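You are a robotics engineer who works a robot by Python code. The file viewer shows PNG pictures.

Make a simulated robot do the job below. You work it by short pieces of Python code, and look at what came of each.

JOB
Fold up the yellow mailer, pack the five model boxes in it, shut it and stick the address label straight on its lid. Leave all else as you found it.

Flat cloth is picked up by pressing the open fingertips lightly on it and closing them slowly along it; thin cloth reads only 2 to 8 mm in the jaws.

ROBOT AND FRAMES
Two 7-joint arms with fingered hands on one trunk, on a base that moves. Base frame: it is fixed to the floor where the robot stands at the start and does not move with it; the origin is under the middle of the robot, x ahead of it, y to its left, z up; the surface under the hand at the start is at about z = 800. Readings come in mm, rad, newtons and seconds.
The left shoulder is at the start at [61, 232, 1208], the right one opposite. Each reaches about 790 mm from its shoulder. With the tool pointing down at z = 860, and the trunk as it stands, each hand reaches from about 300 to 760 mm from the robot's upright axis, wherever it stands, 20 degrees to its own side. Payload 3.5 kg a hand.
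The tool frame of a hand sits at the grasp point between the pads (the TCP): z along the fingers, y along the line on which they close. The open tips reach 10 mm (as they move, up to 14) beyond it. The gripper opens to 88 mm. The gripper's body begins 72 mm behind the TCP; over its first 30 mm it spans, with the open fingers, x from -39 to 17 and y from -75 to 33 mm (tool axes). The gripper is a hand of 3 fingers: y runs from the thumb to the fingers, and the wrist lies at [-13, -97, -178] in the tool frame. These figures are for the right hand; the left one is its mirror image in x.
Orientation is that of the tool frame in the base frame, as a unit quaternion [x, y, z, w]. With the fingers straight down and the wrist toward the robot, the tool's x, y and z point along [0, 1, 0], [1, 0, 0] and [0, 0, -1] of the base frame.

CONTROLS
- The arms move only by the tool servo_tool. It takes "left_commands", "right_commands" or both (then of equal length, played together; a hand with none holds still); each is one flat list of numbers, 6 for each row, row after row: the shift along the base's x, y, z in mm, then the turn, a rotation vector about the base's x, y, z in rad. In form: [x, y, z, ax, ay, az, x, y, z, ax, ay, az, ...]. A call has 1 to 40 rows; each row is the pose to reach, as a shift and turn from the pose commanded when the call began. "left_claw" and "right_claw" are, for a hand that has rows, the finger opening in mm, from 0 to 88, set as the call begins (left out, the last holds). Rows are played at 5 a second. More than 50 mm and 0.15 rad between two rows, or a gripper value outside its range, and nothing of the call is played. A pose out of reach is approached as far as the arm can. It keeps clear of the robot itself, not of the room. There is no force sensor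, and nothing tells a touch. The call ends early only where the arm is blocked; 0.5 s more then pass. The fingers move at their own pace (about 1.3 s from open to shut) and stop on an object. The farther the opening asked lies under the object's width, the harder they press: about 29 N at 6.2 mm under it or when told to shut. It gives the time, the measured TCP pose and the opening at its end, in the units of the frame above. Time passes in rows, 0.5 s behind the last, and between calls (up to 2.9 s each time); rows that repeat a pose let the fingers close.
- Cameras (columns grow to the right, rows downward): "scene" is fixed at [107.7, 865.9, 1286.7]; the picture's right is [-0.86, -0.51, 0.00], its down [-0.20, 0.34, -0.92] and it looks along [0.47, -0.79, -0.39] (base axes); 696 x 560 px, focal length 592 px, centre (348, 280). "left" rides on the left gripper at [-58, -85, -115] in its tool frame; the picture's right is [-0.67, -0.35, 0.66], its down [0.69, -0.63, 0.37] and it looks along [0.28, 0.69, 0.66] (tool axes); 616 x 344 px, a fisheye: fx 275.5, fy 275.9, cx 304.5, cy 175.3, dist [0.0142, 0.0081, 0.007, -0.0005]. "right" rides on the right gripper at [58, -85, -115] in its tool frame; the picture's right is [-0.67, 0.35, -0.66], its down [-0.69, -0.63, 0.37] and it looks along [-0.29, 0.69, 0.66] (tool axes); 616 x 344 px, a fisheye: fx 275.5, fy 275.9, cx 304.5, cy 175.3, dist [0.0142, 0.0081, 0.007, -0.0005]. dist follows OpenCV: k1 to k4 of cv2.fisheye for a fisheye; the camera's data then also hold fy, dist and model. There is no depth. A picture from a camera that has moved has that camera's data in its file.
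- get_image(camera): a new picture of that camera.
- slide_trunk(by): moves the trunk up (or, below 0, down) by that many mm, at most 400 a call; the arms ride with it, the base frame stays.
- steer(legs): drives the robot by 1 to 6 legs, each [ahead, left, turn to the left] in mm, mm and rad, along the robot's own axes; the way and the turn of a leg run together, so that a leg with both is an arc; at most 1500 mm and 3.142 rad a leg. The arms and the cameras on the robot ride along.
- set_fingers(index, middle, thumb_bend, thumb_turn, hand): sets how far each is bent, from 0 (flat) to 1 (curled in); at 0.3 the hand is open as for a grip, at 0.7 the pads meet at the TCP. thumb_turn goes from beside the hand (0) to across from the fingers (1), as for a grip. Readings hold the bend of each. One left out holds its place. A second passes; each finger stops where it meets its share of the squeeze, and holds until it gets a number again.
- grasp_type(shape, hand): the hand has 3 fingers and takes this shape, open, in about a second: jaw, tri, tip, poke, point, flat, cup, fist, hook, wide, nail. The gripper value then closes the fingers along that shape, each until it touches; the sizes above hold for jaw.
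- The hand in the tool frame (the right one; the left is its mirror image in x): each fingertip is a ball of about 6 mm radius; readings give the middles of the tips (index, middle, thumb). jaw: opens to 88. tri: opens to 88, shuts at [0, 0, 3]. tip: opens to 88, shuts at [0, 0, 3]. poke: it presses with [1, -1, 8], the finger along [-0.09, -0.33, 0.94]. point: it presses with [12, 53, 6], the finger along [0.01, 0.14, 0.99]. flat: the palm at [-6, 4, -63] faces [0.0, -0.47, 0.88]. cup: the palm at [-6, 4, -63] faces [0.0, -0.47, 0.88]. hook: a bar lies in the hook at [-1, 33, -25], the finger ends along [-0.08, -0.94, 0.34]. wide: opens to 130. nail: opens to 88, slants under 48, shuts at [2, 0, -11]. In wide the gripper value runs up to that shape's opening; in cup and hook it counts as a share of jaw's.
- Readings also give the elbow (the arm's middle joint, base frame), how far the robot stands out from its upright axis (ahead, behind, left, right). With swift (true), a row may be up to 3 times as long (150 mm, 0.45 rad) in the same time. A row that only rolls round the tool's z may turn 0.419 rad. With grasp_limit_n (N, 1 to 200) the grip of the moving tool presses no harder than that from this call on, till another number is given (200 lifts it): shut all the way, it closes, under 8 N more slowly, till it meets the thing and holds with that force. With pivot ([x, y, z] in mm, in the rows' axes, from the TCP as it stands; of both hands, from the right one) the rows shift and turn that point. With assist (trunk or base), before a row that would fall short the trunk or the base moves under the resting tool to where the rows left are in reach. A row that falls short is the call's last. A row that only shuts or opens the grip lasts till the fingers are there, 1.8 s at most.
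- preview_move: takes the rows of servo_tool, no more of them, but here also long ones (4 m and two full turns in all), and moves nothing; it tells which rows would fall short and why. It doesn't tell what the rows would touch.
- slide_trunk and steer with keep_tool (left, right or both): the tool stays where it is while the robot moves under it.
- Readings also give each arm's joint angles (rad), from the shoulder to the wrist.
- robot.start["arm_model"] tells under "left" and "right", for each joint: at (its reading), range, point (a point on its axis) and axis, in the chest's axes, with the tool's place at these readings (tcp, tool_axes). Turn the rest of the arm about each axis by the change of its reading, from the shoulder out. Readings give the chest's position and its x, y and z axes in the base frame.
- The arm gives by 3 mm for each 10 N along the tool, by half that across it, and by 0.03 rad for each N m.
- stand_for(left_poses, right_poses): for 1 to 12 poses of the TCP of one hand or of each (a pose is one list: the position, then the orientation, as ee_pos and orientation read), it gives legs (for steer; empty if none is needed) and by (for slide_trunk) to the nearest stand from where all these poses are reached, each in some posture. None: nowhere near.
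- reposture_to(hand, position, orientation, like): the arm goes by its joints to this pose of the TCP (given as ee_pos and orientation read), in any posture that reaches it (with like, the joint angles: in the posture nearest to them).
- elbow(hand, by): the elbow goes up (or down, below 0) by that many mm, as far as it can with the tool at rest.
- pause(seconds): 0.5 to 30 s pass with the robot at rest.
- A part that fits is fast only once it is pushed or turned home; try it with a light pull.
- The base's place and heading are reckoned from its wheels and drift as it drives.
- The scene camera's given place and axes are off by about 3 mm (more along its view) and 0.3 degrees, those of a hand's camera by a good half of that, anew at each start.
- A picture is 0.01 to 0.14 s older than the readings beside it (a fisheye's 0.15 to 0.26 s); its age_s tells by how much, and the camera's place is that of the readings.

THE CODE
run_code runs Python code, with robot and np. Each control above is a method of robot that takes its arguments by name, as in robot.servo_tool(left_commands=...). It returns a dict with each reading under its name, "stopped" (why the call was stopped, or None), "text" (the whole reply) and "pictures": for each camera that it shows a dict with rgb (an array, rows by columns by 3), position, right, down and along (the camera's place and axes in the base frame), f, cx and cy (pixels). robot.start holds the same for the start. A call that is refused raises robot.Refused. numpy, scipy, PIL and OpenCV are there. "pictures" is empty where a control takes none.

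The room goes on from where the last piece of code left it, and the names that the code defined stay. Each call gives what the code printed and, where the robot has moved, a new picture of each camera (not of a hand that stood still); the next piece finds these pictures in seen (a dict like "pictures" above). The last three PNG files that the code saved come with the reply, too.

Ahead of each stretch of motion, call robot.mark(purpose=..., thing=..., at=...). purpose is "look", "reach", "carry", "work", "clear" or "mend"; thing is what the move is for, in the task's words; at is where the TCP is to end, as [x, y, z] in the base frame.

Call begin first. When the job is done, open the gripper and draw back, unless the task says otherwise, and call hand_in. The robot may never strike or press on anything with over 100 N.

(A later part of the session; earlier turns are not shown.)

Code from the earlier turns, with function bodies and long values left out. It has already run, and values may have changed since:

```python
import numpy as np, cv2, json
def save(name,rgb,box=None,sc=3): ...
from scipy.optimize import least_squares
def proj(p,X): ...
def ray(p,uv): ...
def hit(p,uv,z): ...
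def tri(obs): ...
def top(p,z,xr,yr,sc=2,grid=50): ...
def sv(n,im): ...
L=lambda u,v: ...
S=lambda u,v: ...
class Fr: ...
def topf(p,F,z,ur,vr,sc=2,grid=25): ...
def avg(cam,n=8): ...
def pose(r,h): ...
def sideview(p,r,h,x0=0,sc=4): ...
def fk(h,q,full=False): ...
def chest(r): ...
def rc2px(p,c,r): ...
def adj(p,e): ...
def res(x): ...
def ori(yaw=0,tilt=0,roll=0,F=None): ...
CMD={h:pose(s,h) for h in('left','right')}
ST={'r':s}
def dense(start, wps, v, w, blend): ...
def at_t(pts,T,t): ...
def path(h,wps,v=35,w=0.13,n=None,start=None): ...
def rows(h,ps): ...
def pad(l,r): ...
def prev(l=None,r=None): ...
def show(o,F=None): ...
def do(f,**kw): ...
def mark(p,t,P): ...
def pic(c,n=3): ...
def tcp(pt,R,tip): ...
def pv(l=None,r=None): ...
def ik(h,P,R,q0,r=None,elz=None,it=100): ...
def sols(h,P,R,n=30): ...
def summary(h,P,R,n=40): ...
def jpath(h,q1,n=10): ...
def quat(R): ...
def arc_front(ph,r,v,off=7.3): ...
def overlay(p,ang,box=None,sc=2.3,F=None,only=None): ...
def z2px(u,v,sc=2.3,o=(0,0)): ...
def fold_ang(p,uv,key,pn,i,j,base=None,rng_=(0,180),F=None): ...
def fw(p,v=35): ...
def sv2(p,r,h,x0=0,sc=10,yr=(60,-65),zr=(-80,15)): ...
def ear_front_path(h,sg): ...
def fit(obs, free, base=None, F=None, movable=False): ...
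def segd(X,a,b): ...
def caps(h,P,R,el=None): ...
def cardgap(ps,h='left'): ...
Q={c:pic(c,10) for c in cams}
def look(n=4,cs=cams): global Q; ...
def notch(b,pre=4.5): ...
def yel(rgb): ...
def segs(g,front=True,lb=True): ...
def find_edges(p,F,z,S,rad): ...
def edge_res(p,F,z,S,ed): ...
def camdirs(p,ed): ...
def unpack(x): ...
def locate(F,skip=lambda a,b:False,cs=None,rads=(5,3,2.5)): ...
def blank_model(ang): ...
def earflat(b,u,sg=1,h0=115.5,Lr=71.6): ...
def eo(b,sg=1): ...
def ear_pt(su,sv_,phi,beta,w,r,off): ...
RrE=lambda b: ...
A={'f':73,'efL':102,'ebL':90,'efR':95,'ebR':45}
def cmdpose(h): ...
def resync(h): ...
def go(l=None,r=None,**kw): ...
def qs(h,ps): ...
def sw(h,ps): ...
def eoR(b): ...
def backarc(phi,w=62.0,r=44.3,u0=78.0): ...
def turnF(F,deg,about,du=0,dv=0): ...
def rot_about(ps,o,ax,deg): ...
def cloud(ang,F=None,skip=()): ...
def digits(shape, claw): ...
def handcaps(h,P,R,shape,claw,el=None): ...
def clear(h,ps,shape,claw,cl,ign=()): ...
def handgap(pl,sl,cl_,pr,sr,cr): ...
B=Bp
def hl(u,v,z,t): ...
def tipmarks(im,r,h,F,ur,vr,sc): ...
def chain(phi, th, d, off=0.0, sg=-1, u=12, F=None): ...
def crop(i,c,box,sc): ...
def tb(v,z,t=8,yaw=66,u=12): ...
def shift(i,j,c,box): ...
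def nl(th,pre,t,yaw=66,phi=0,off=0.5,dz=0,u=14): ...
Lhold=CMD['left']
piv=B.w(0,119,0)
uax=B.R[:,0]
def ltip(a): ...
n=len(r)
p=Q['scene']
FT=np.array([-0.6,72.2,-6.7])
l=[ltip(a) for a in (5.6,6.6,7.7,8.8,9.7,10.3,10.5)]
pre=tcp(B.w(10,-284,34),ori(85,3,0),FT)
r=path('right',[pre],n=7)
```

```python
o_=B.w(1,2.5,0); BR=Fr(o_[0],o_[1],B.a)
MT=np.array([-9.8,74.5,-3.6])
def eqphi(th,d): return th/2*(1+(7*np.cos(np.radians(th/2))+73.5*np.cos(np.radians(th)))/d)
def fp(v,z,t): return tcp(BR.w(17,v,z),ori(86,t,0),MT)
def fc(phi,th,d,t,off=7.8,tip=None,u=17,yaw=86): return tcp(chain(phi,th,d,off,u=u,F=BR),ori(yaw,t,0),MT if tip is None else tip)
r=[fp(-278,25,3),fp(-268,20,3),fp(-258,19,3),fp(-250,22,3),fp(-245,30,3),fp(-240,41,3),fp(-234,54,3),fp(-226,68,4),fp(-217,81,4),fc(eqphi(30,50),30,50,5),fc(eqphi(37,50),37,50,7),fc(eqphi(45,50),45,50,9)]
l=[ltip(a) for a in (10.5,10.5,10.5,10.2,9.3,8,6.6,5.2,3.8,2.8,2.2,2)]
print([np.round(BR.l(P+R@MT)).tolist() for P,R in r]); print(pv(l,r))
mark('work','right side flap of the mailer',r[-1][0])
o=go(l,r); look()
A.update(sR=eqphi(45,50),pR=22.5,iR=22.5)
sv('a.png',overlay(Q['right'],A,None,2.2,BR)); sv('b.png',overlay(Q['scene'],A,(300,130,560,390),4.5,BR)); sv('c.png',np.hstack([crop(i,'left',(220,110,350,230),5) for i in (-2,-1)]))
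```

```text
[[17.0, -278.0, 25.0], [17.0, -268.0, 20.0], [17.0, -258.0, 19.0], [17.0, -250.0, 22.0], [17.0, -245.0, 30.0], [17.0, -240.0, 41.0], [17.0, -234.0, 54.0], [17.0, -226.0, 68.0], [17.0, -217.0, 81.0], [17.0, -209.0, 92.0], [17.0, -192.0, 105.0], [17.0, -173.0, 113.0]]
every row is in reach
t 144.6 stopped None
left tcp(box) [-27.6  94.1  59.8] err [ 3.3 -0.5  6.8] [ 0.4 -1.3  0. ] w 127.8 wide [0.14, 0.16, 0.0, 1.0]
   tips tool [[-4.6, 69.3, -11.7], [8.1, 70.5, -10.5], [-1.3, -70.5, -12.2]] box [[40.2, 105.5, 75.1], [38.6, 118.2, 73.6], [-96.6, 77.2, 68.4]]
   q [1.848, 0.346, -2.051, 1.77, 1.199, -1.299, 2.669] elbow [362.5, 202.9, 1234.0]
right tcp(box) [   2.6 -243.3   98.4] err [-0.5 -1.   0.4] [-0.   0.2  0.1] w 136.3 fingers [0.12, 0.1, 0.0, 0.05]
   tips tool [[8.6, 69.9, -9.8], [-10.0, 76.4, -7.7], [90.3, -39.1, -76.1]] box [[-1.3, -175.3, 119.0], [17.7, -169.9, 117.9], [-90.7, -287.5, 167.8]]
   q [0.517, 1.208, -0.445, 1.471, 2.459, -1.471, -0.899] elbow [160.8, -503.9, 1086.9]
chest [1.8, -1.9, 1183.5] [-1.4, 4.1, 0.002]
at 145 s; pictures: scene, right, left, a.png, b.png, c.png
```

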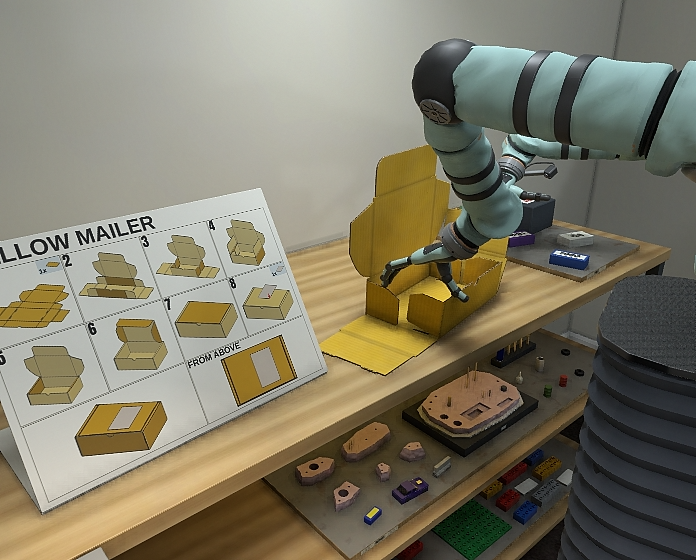

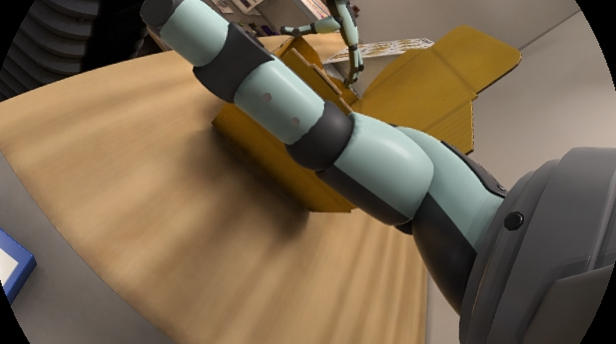

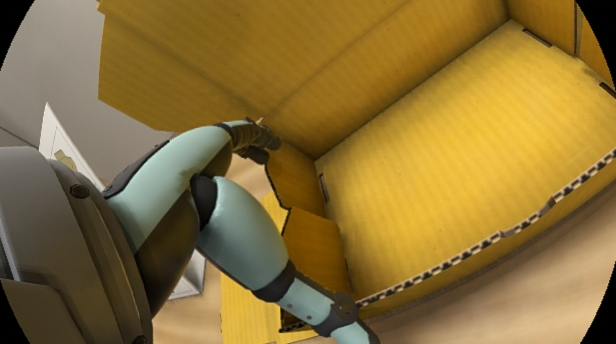

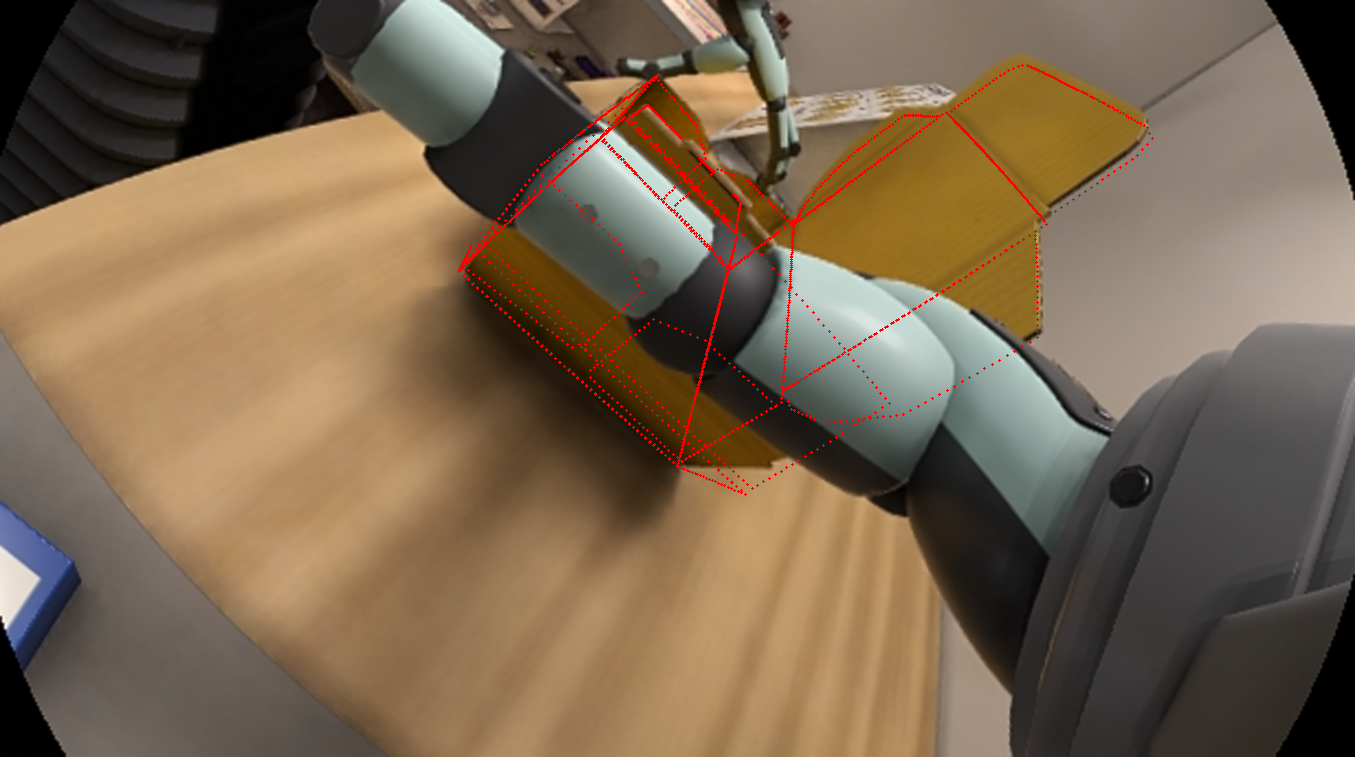

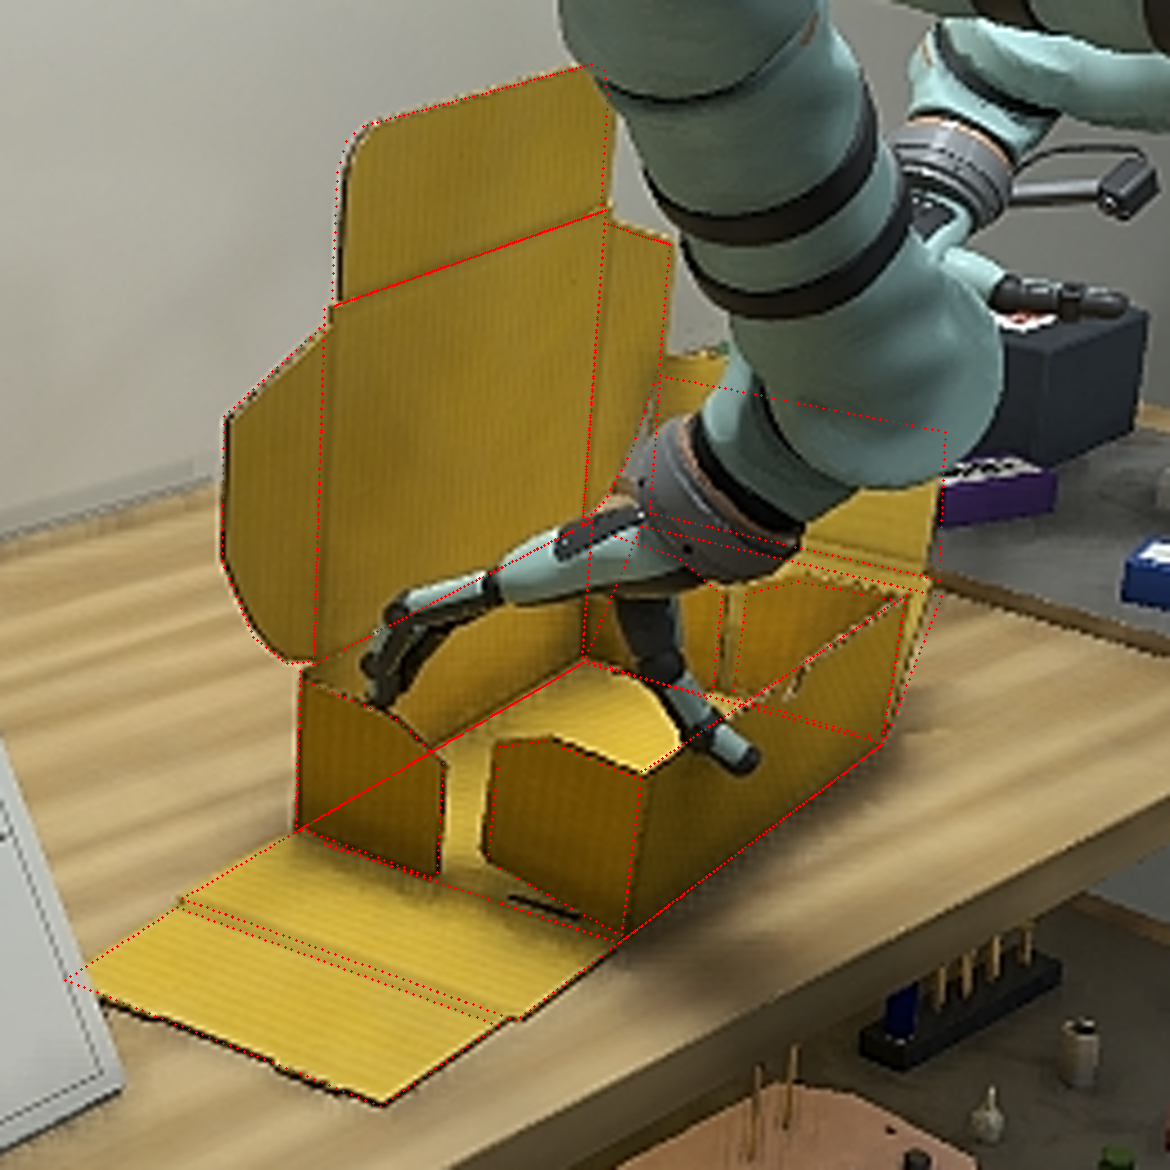

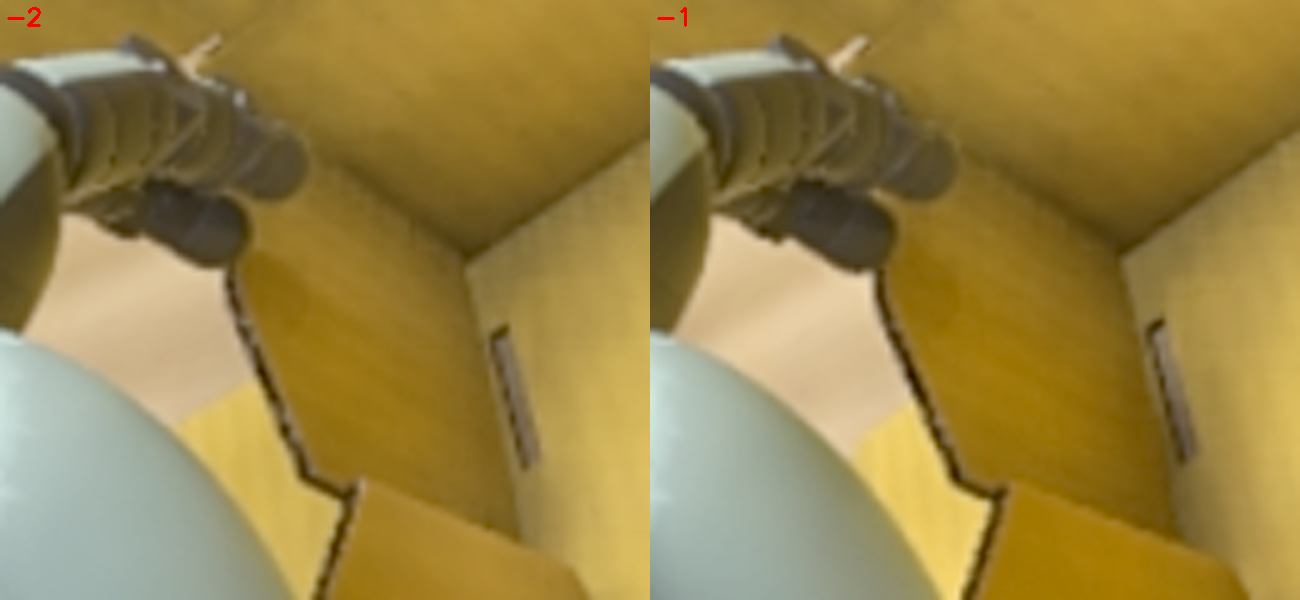

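```python
def px(x,y,sc,o=(0,0)): return np.array([(x+.5)/sc-.5+o[0],(y+.5)/sc-.5+o[1]])
def fitchain(obs,side,x0,F):
    def rs(x):
        m=blank_model({**A,'s'+side:x[0],'p'+side:x[1]/2,'i'+side:x[1]/2}); return np.concatenate([proj(p,F.w(m[pn+side][i]))-uv for p,uv,pn,i in obs])
    o=least_squares(rs,x0); print(np.round(o.x,1),np.round(o.fun,1)); return o.x
def contact(h,phi,th,F,sg=-1):
    r=ST['r']; P,R=pose(r,h); a=chain(phi,th,0,0,sg,0,F); e=(chain(phi,th,1,0,sg,0,F)-a); n=chain(phi,th,0,1,sg,0,F)-a
    for t in r[h+'_fingertips']: X=P+R@np.array(t)-a; print('d',round(X@e,1),'off',round(X@n,1))
x=fitchain([(Q['right'],px(772,465,2.2),'s',2),(Q['right'],px(648,107,2.2),'i',1),(Q['scene'],px(668,355,4.5,(300,130)),'i',2),(Q['scene'],px(930,578,4.5,(300,130)),'s',1)],'R',[60,30],BR)
contact('right',*x,BR)
```

```text
[62.7 14.8] [-3.  -1.6 -5.2 -6.1 -0.3  0.1  0.   1.5]
d 50.4 off 13.6
d 48.2 off 8.5
d 122.3 off 112.5
at 145 s; pictures: none, as the robot has not moved
```

```python
A.update(sR=62,pR=8,iR=8)
g=lambda im:(255*(im/255.)**0.6).astype(np.uint8)
p=dict(Q['right']); p['rgb']=g(p['rgb'])
sv('a.png',np.hstack([overlay(p,A,(190,10,400,230),4,BR,only=['sR','pR','iR','wR']),overlay(p,A,(190,10,400,230),4,BR,only=['none'])]))
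sv('b.png',np.hstack([overlay(Q['scene'],A,(420,190,530,305),7,BR,only=['sR','pR','iR','wR']),overlay(Q['scene'],A,(420,190,530,305),7,BR,only=['none'])]))
```

```text
at 145 s; pictures: a.png, b.png
```

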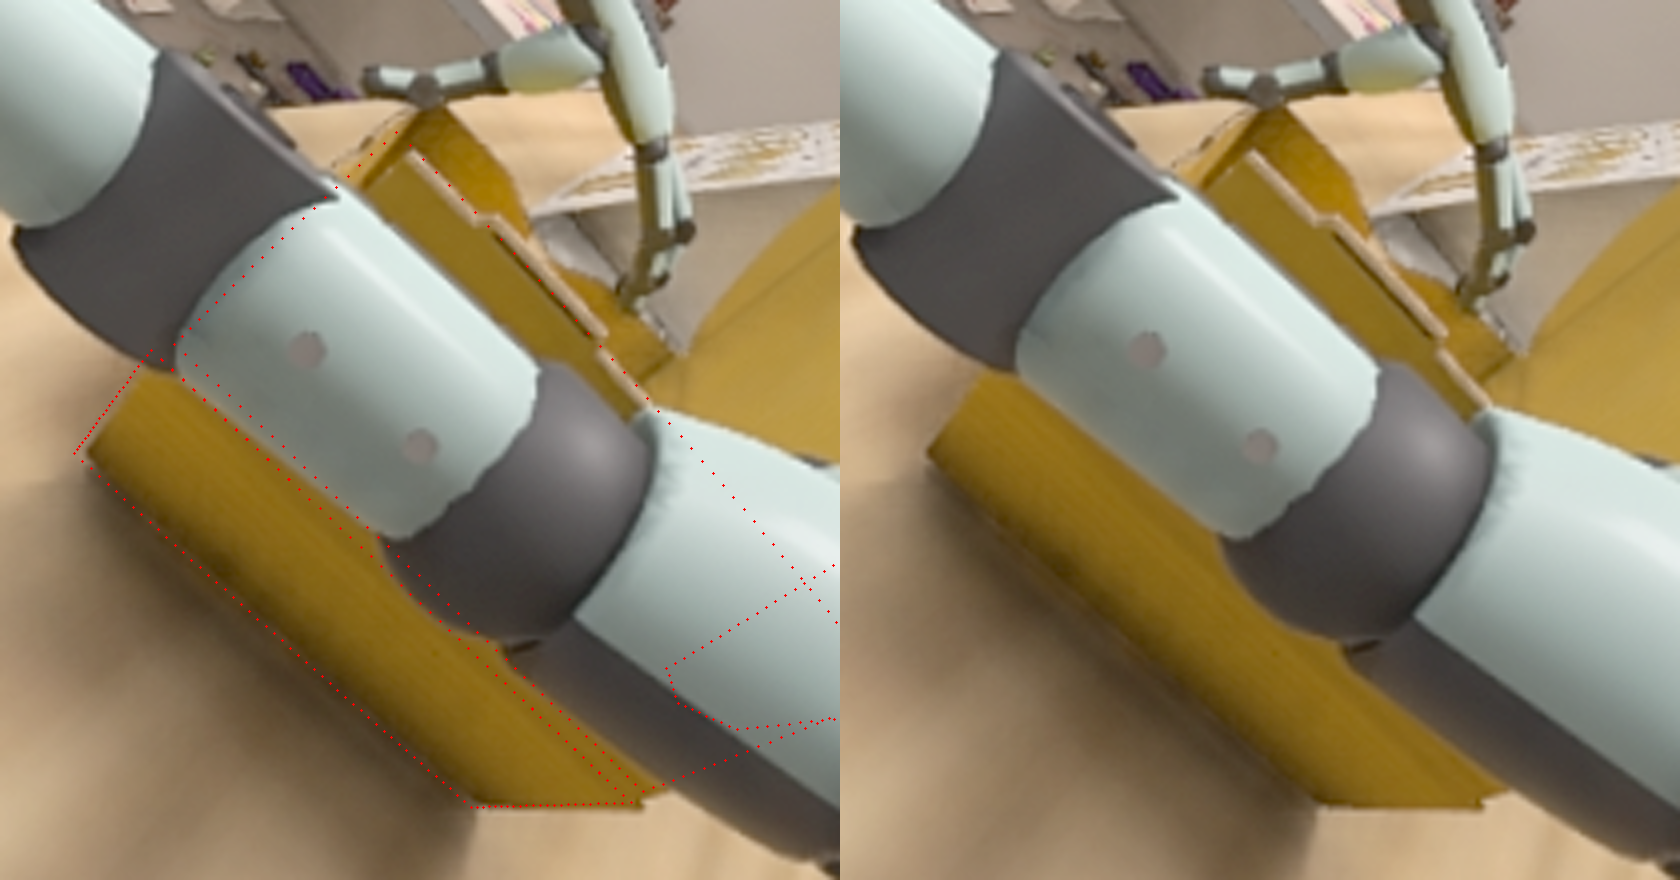

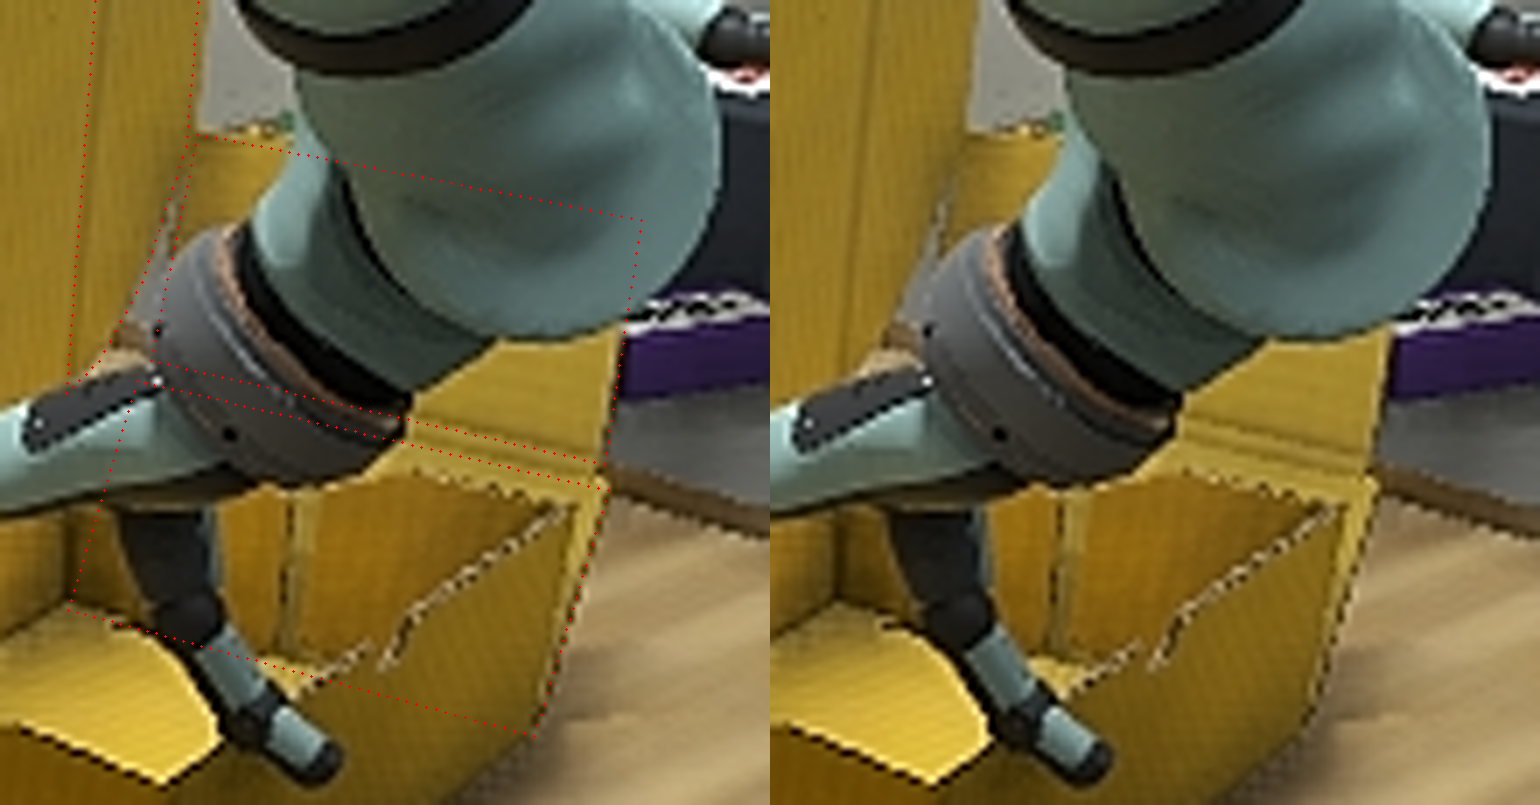

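```python
MT=np.array([-9.9,75.6,-6.0])
r=[fc(a,b,d,t) for a,b,d,t in [(66,17,49,10),(72,18.5,49,11),(79,21,49,12),(85,25,48,14),(88,33,48,16),(89,43,48,18),(89,52,48,20),(89,57,48,21)]]
print(np.round(BR.l(CMD['right'][0]+CMD['right'][1]@MT)),[np.round(BR.l(P+R@MT)).tolist() for P,R in r]); print(pv(r=r),sw('right',r))
print(handgap([CMD['left']],'wide',128,r,'wide',130)[-1])
mark('work','right side wall of the mailer',r[-1][0])
o=go(r=r); look()
A.update(sR=89,pR=28,iR=29)
p=dict(Q['right']); p['rgb']=g(p['rgb'])
sv('a.png',overlay(p,A,None,2.2,BR,only=['sR','pR','iR','wR'])); sv('b.png',overlay(Q['scene'],A,(330,170,560,370),5.5,BR,only=['sR','pR','iR','base'])); sv('c.png',overlay(Q['left'],A,None,2.2,BR,only=['sR','pR','iR']))
```

```text
[  17. -172.  116.] [[17.0, -163.0, 122.0], [17.0, -149.0, 127.0], [17.0, -131.0, 130.0], [17.0, -114.0, 129.0], [17.0, -100.0, 126.0], [17.0, -90.0, 122.0], [17.0, -83.0, 117.0], [17.0, -80.0, 114.0]]
every row is in reach [475. 470. 465. 463. 463. 465. 469. 471.]
(134, 'cam', 'ix1')
t 147.4 stopped None
left tcp(box) [-30.   94.5  54.3] err [ 0.9 -0.1  1.3] [-0.   0.1  0.1] w 127.5 wide [0.14, 0.16, 0.0, 1.0]
   tips tool [[-4.6, 69.3, -11.7], [9.3, 69.4, -9.8], [-2.2, -69.7, -13.4]] box [[38.1, 106.2, 67.9], [35.1, 119.7, 65.5], [-97.8, 76.8, 66.0]]
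   q [1.838, 0.347, -2.049, 1.763, 1.206, -1.278, 2.651] elbow [362.0, 202.3, 1231.8]
right tcp(box) [   3.6 -144.    81.6] err [0.3 1.2 0.4] [ 0.3  0.  -0.1] w 137.6 fingers [0.04, 0.11, 0.0, 0.05]
   tips tool [[11.0, 76.1, -14.8], [-7.5, 75.8, -6.4], [90.3, -39.1, -76.1]] box [[-2.6, -77.9, 123.0], [16.0, -76.4, 115.1], [-91.0, -201.5, 138.4]]
   q [0.49, 1.011, -0.429, 1.532, 2.391, -1.302, -0.932] elbow [169.7, -475.9, 1033.9]
chest [4.3, -2.3, 1183.4] [-1.4, 4.1, 0.002]
at 147 s; pictures: scene, right, left, a.png, b.png, c.png
```

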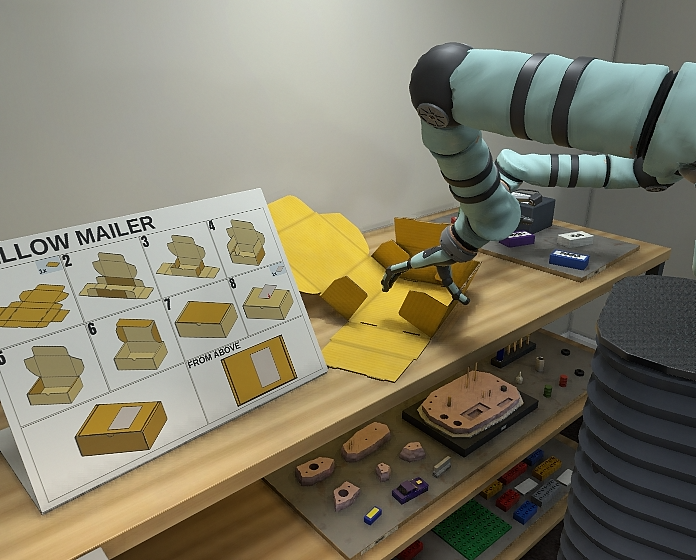

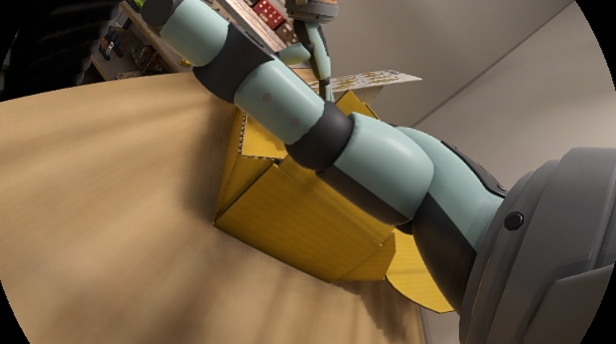

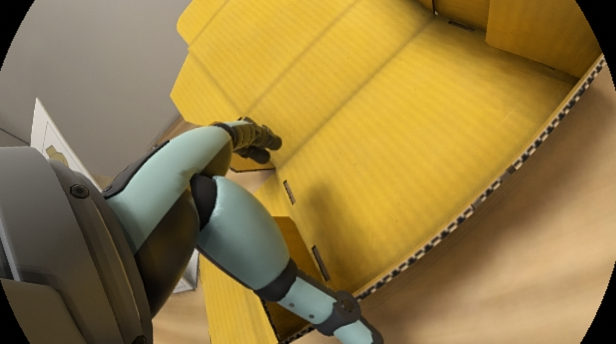

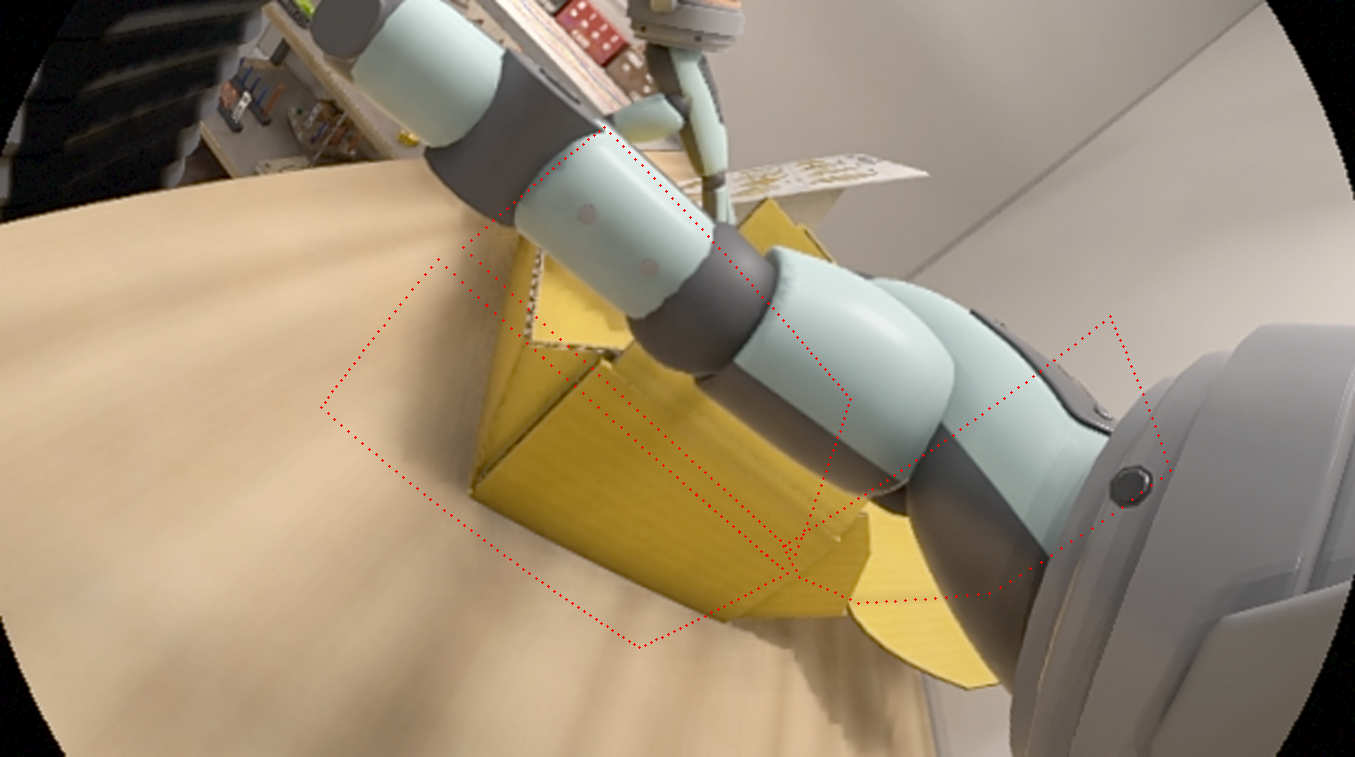

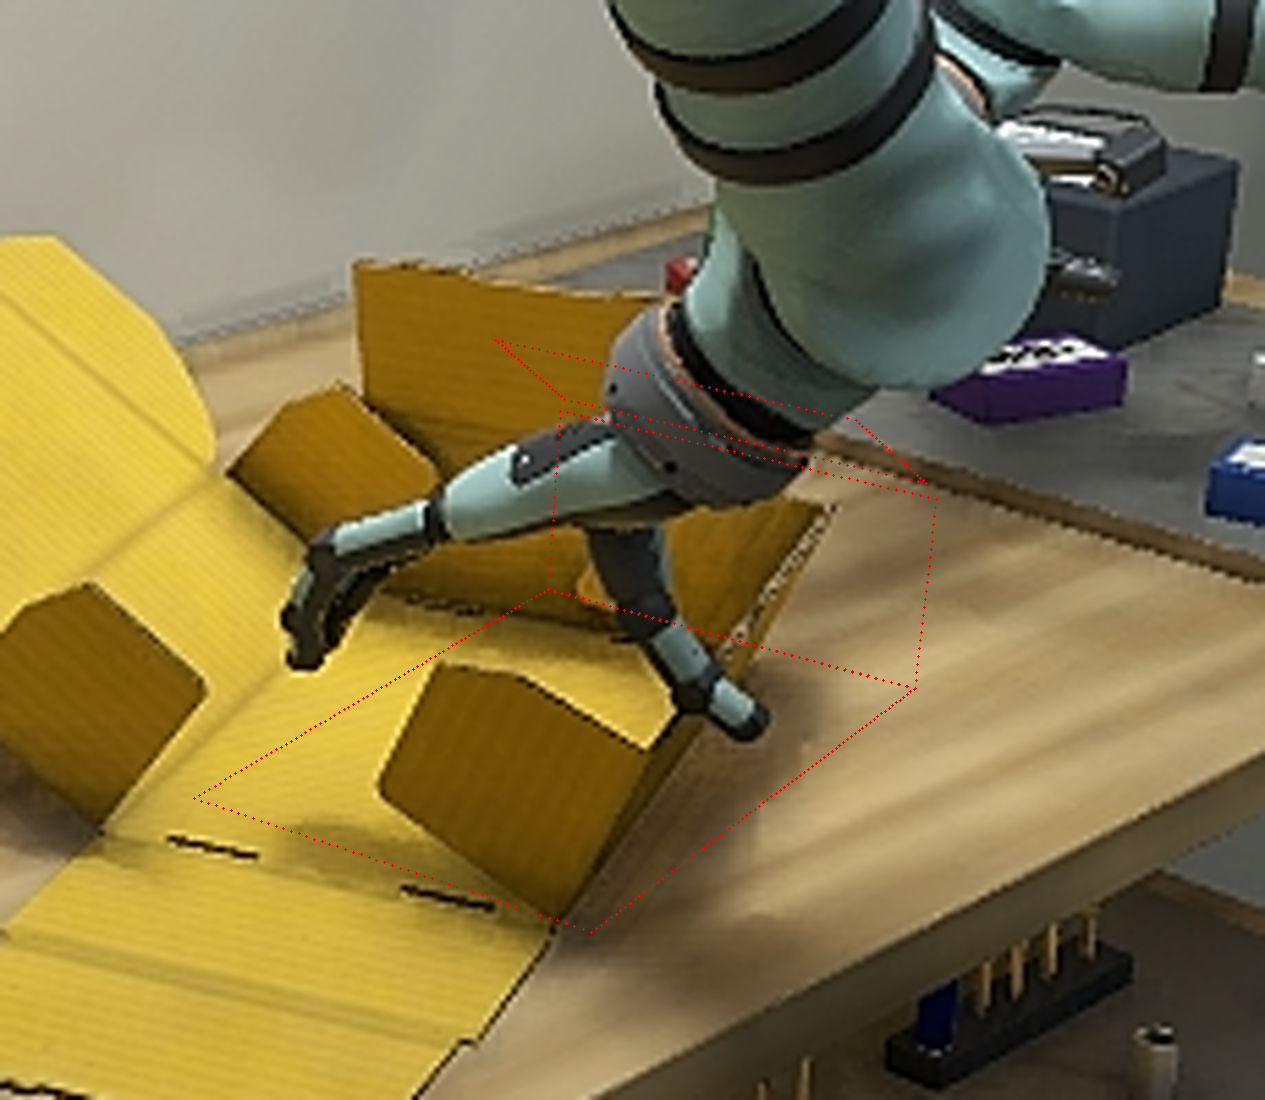

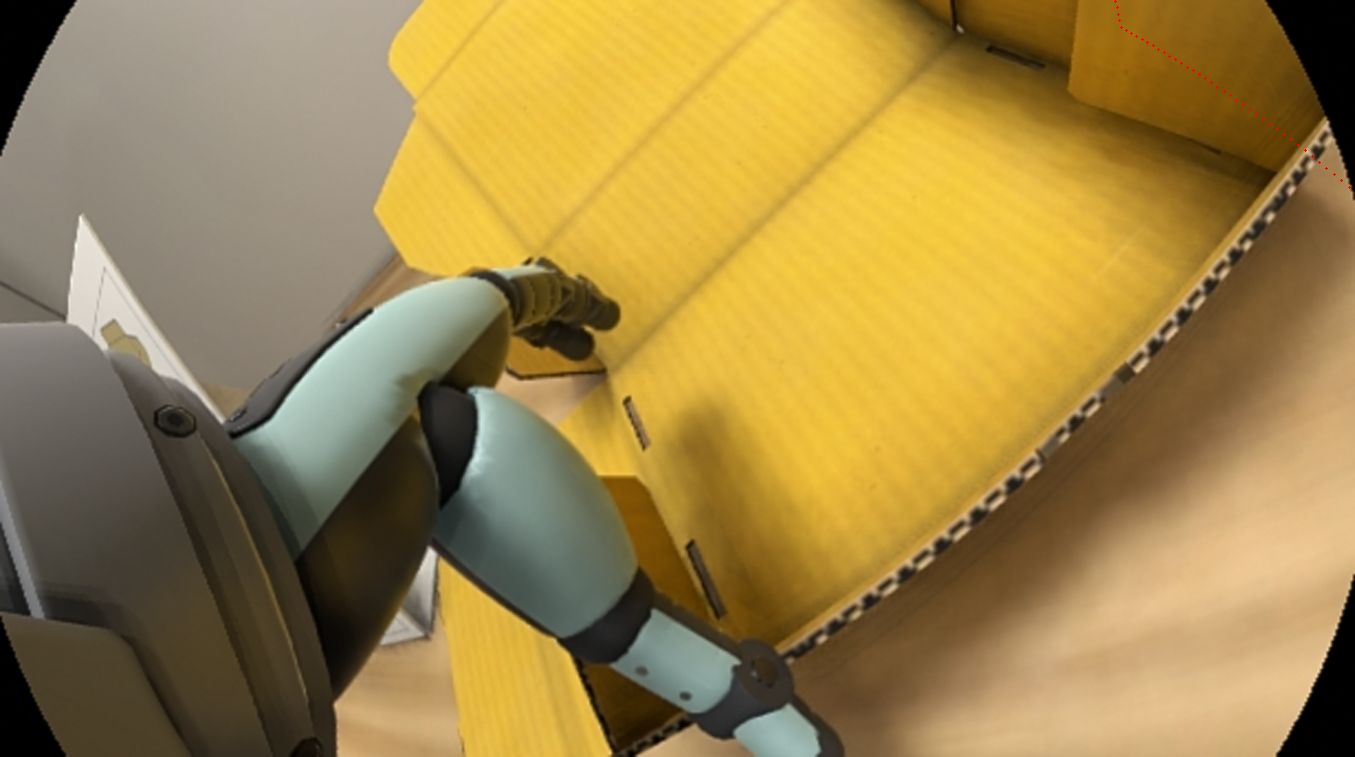

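```python
o_=(330,170); S_=lambda x,y:px(x,y,5.5,o_); L_=lambda x,y:px(x,y,2.2)
ps,pl,pr=Q['scene'],Q['left'],Q['right']
obs=[(ps,S_(103,833),'base',2),(ps,S_(553,922),'base',1),(pl,L_(608,370),'base',2),(pl,L_(960,33),'base',3),(pr,L_(472,493),'base',0),(pr,L_(728,622),'base',3),
 (ps,S_(207,690),'ebL',2),(ps,S_(90,582),'ebL',3),(ps,S_(228,472),'b',1),(ps,S_(648,750),'f',2),(ps,S_(835,508),'f',1),(pl,L_(535,250),'lid',3),
 (pr,L_(600,362),'sR',1),(pr,L_(838,538),'sR',2),(ps,S_(353,262),'iR',2),(pr,L_(768,200),'iR',1)]
Bg=turnF(B,20,B.w(-80,80,0))
an,Bn=fit(obs,{'b':35,'f':80,'ebL':90,'sR':95,'iR':20},{**A,'pR':10},Bg,True)
print(Bn.o,np.degrees(Bn.a))
An={**A,**an,'pR':10}
sv('a.png',overlay(ps,An,(220,150,560,400),4,Bn)); sv('b.png',overlay(pl,An,None,2.2,Bn)); sv('c.png',np.hstack([crop(i,'scene',(240,170,350,400),4) for i in (22,-1)]))
```

```text
{'b': np.float64(36.6), 'f': np.float64(66.6), 'ebL': np.float64(87.2), 'sR': np.float64(99.8), 'iR': np.float64(0.3)} [13.6 -4.7 -7.8] res [-0.7  0.  -1.8  1.4  0.   1.   0.8 -0.7 -1.1  1.2 -1.   1.1 -0.7 -0.4
  0.8  0.6 -1.1 -1.4 -0.   0.5  0.1 -0.6  0.2  1.5  1.2 -0.5  0.3  0.7
 -1.1 -0.5  0.5 -1.7]
[525.83804672 -85.90371162 800.        ] 4.81222235638431
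at 147 s; pictures: a.png, b.png, c.png
```

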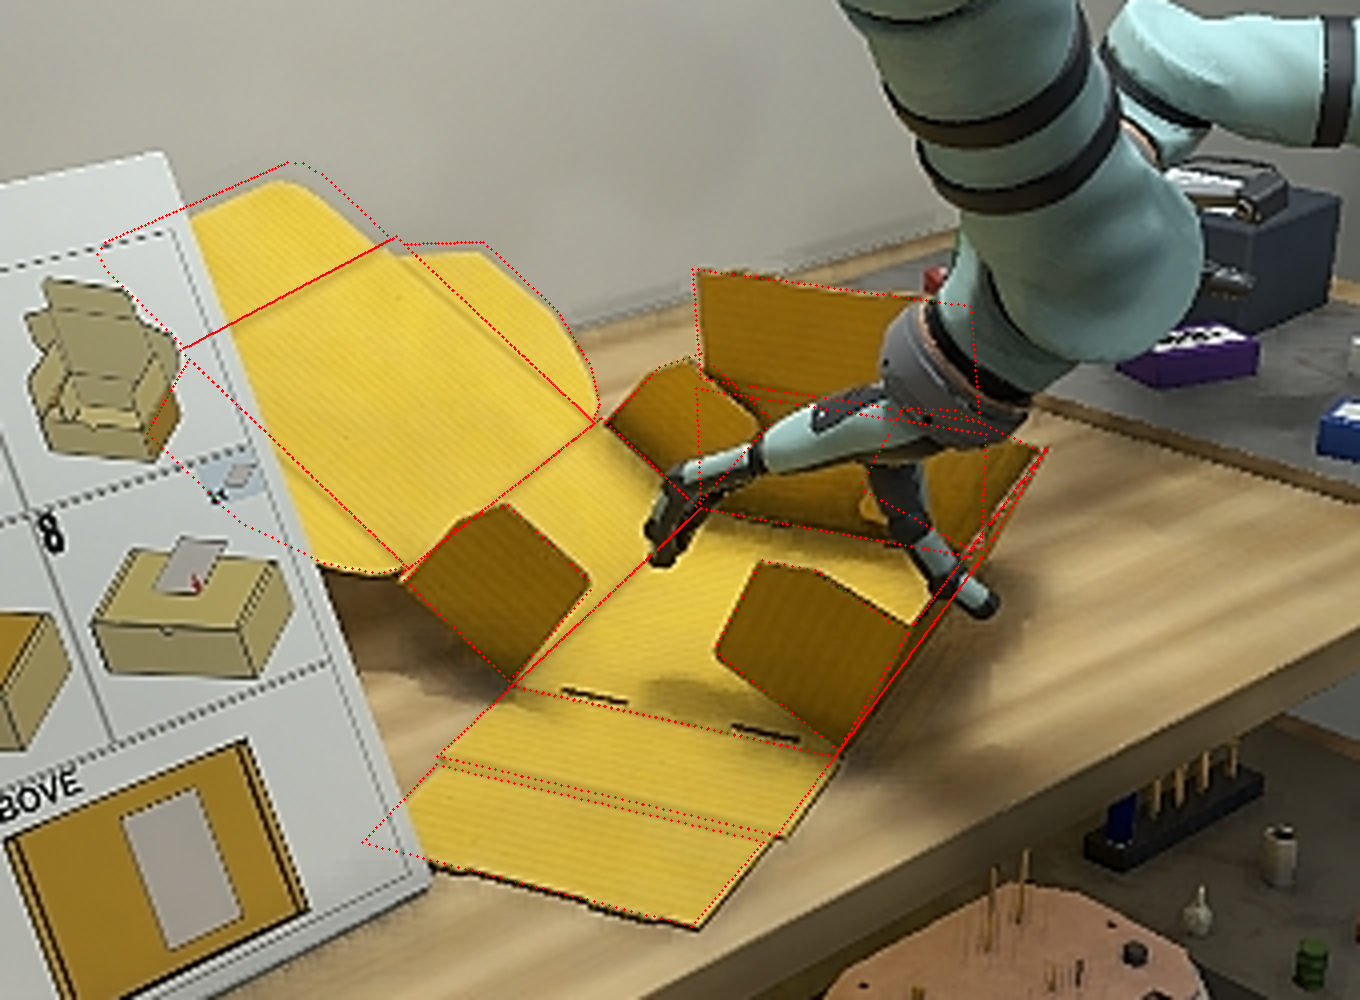

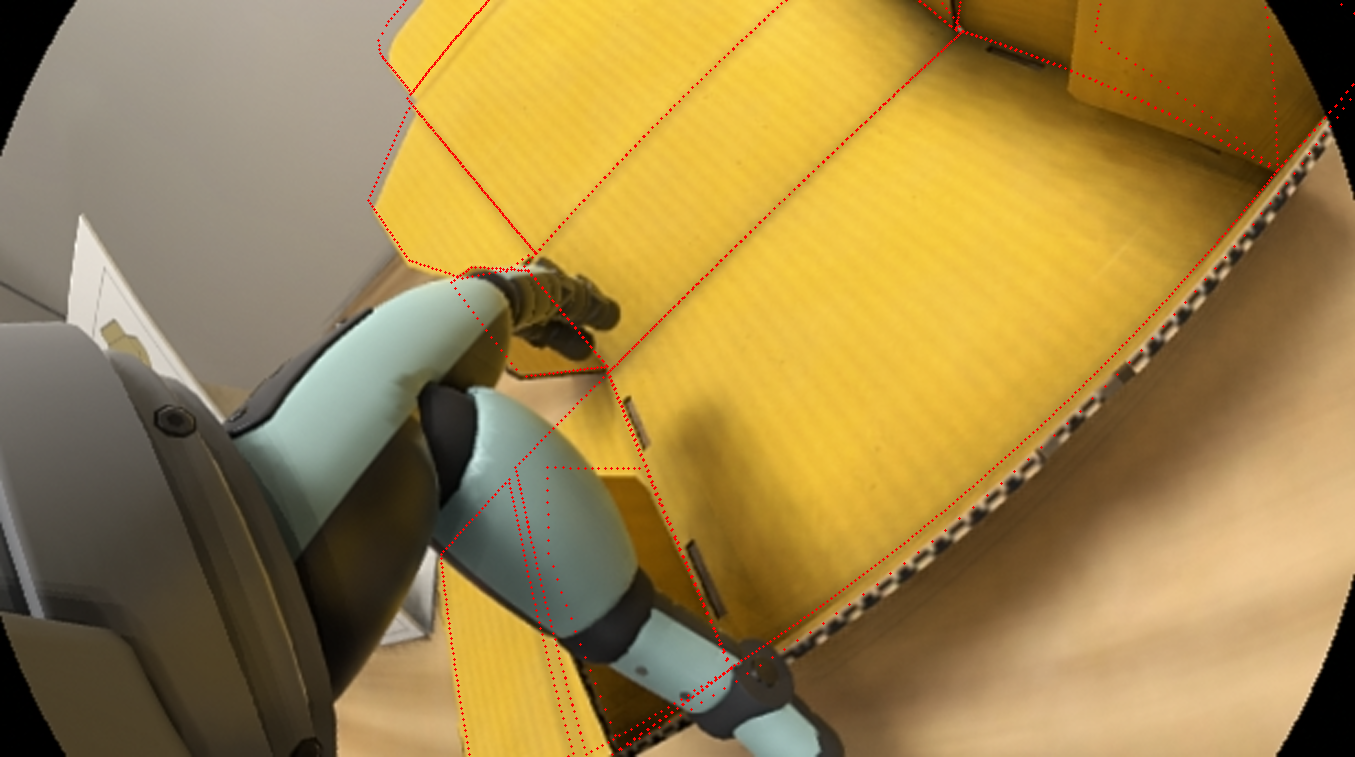

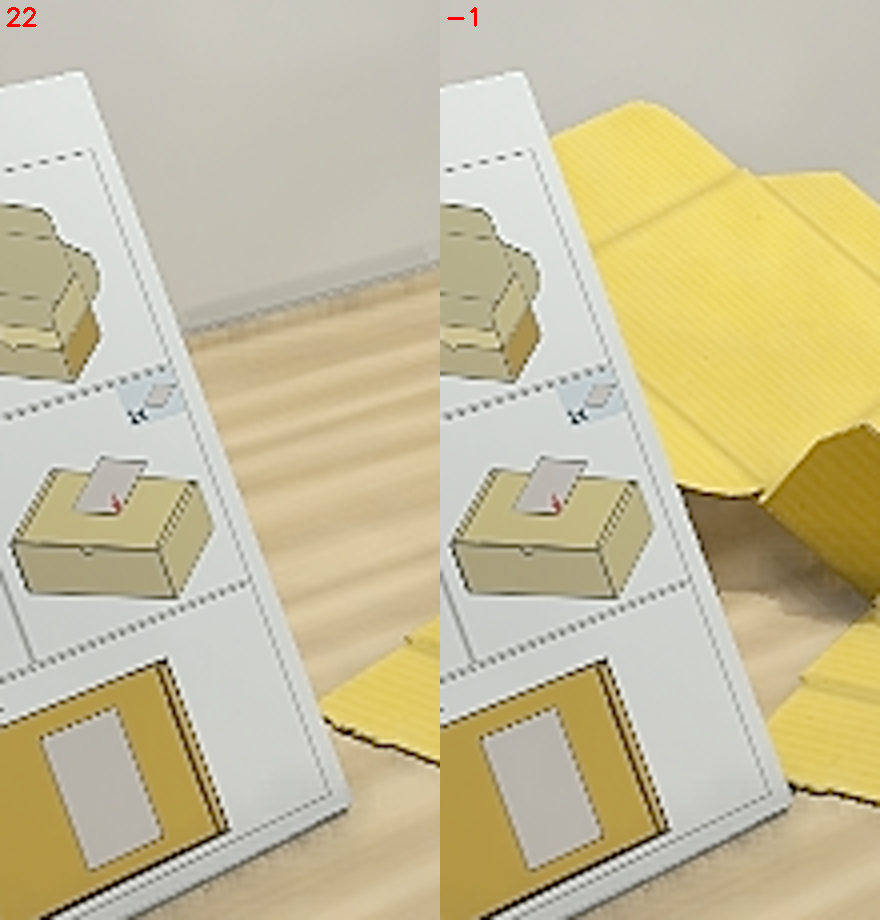

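```python
B=Bn; A=dict(An); A.update(sR=100,pR=6,iR=5,lid=-3,efR=110,ebR=97)
r=ST['r']
for h in('left','right'):
    P,R=pose(r,h); print(h,np.round([B.l(P+R@np.array(t)) for t in r[h+'_fingertips']],1),'yaw',np.degrees(np.arctan2(R[1,1],R[0,1])-B.a))
contact('right',100,10,B)
cl=cloud(A)
FW=np.array([1.8,64,-6.5])
hover=tcp(B.w(-27,44,38),ori(-90,-8,0),FW)
L0=CMD['left']
wp=[(L0[0]+B.R@[-4,0,22],L0[1],14),(B.w(-62,100,104),ori(-22,-2,0)),(B.w(-50,106,104),ori(-55,-6,0)),(B.w(-34,108,80),ori(-82,-8,0)),hover+(20,)]
l=path('left',wp,v=28,w=0.14)
print(len(l),clear('left',l,'wide',118,cl)); print(cardgap(l),sw('left',l))
R0c=CMD['right']; T0=B.l(R0c[0]+R0c[1]@MT); print(T0)
def rp(u,v,z,yaw,t): return tcp(B.w(u,v,z),ori(yaw,t,0),MT)
rr=path('right',[rp(T0[0],T0[1]-22,124,75,18),rp(T0[0]+3,-150,134,78,12),rp(T0[0]+8,-165,150,80,8),rp(T0[0]+20,-160,172,82,5)],v=12,w=0.1)
print(len(rr),pv(l,rr),handgap(l,'wide',118,rr,'wide',130))
```

```text
left [[  17.7   74.9   67.9]
 [  17.6   88.7   65.5]
 [-121.4   74.8   66. ]] yaw 1.0503456091050847
right [[ -60.9  -96.5  123. ]
 [ -42.4  -99.   115.1]
 [-173.3 -198.8  138.4]] yaw 73.73349081050469
d 42.6 off 8.7
d 34.3 off 8.4
d 22.1 off 110.0
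15 [(5, 'th1', 'f'), (14, 'th1', 'f'), (24, 'th1', 'f'), (33, 'th1', 'f'), (42, 'th1', 'f'), (44, 'th1', 'f'), (47, 'md1', 'efL'), (48, 'md1', 'efL'), (50, 'md1', 'efL'), (50, 'md1', 'efL'), (50, 'md1', 'efL'), (50, 'md1', 'efL'), (46, 'th3', 'efL'), (34, 'th3', 'efL'), (20, 'palm1', 'efL')]
(np.float64(117.46228457285198), 'fore', 14) [416. 408. 397. 388. 383. 387. 394. 401. 411. 423. 437. 451. 465. 477.
 490.]
[ -40.67648749 -100.61226859  113.85563386]
11 every row is in reach [(145, 'cam', 'ix1'), (161, 'cam', 'ix1'), (187, 'cam', 'ix1'), (200, 'ix2', 'ix1'), (207, 'ix2', 'ix1'), (210, 'ix2', 'ix1'), (211, 'ix2', 'ix1'), (213, 'ix2', 'ix1'), (211, 'ix2', 'ix1'), (208, 'ix2', 'ix1'), (207, 'ix2', 'ix1'), (208, 'ix2', 'ix1'), (210, 'ix2', 'ix1'), (217, 'ix2', 'ix1'), (225, 'ix2', 'ix1')]
at 147 s; pictures: scene
```

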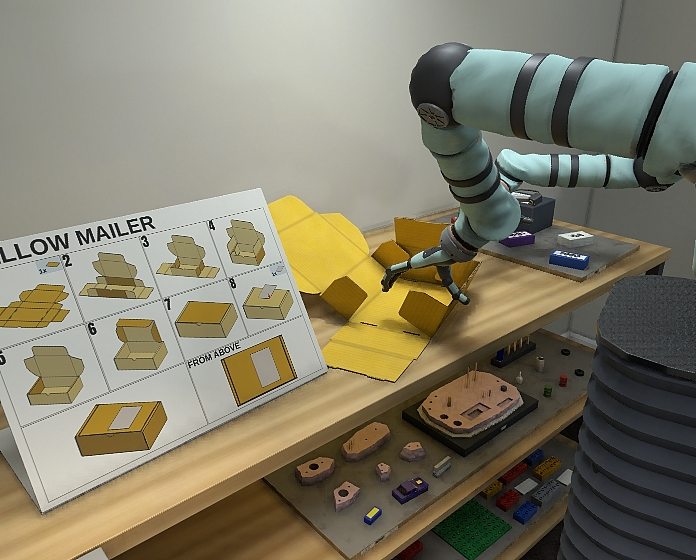

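```python
rr=path('right',[rp(T0[0],-124,123,75,18),rp(T0[0]+2,-160,124,77,13),rp(T0[0]+6,-186,121,79,9),rp(T0[0]+14,-197,137,81,6),rp(T0[0]+35,-185,162,84,3),rp(30,-150,172,86,0)],v=17,w=0.1)
l2=[L0]*6+l
print(len(rr),pv(l2,rr))
mark('mend','left ears of the mailer',l2[-1][0])
o=go(l2,rr,lc=116); look()
A.update(sR=40,pR=1,iR=1,efR=100,ebR=93)
sv('a.png',overlay(Q['scene'],A,(220,150,560,400),4)); sv('b.png',overlay(Q['left'],A,None,2.2)); sv('c.png',overlay(Q['right'],A,None,2.2))
```

```text
13 every row is in reach
t 152.3 stopped None
left tcp(box) [-28.9 105.   40.7] err [-0.1 -3.3  0.2] [0.3 0.2 0. ] w 117.7 wide [0.2, 0.2, 0.0, 1.0]
   tips tool [[-5.4, 63.4, -5.9], [9.0, 63.6, -5.9], [-0.4, -65.5, -6.7]] box [[-34.3, 41.4, 37.4], [-19.9, 41.2, 37.4], [-29.3, 168.9, 56.8]]
   q [1.969, 0.325, -2.501, 1.41, 0.367, 0.422, 1.285] elbow [356.0, 195.2, 1264.5]
right tcp(box) [  14.  -224.9  165.3] err [-0.8 -0.1 -0.7] [ 0.1 -0.  -0. ] w 136.0 fingers [0.01, 0.13, 0.0, 0.05]
   tips tool [[13.3, 78.2, -17.6], [-10.0, 73.2, -3.6], [90.3, -39.1, -76.1]] box [[6.2, -146.0, 183.1], [29.1, -152.6, 169.0], [-78.8, -257.7, 241.3]]
   q [1.091, 0.972, -0.691, 1.042, 2.47, -1.881, -0.77] elbow [282.2, -431.1, 1128.8]
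chest [5.7, -0.8, 1183.5] [-1.4, 4.1, 0.002]
at 153 s; pictures: scene, right, left, a.png, b.png, c.png
```

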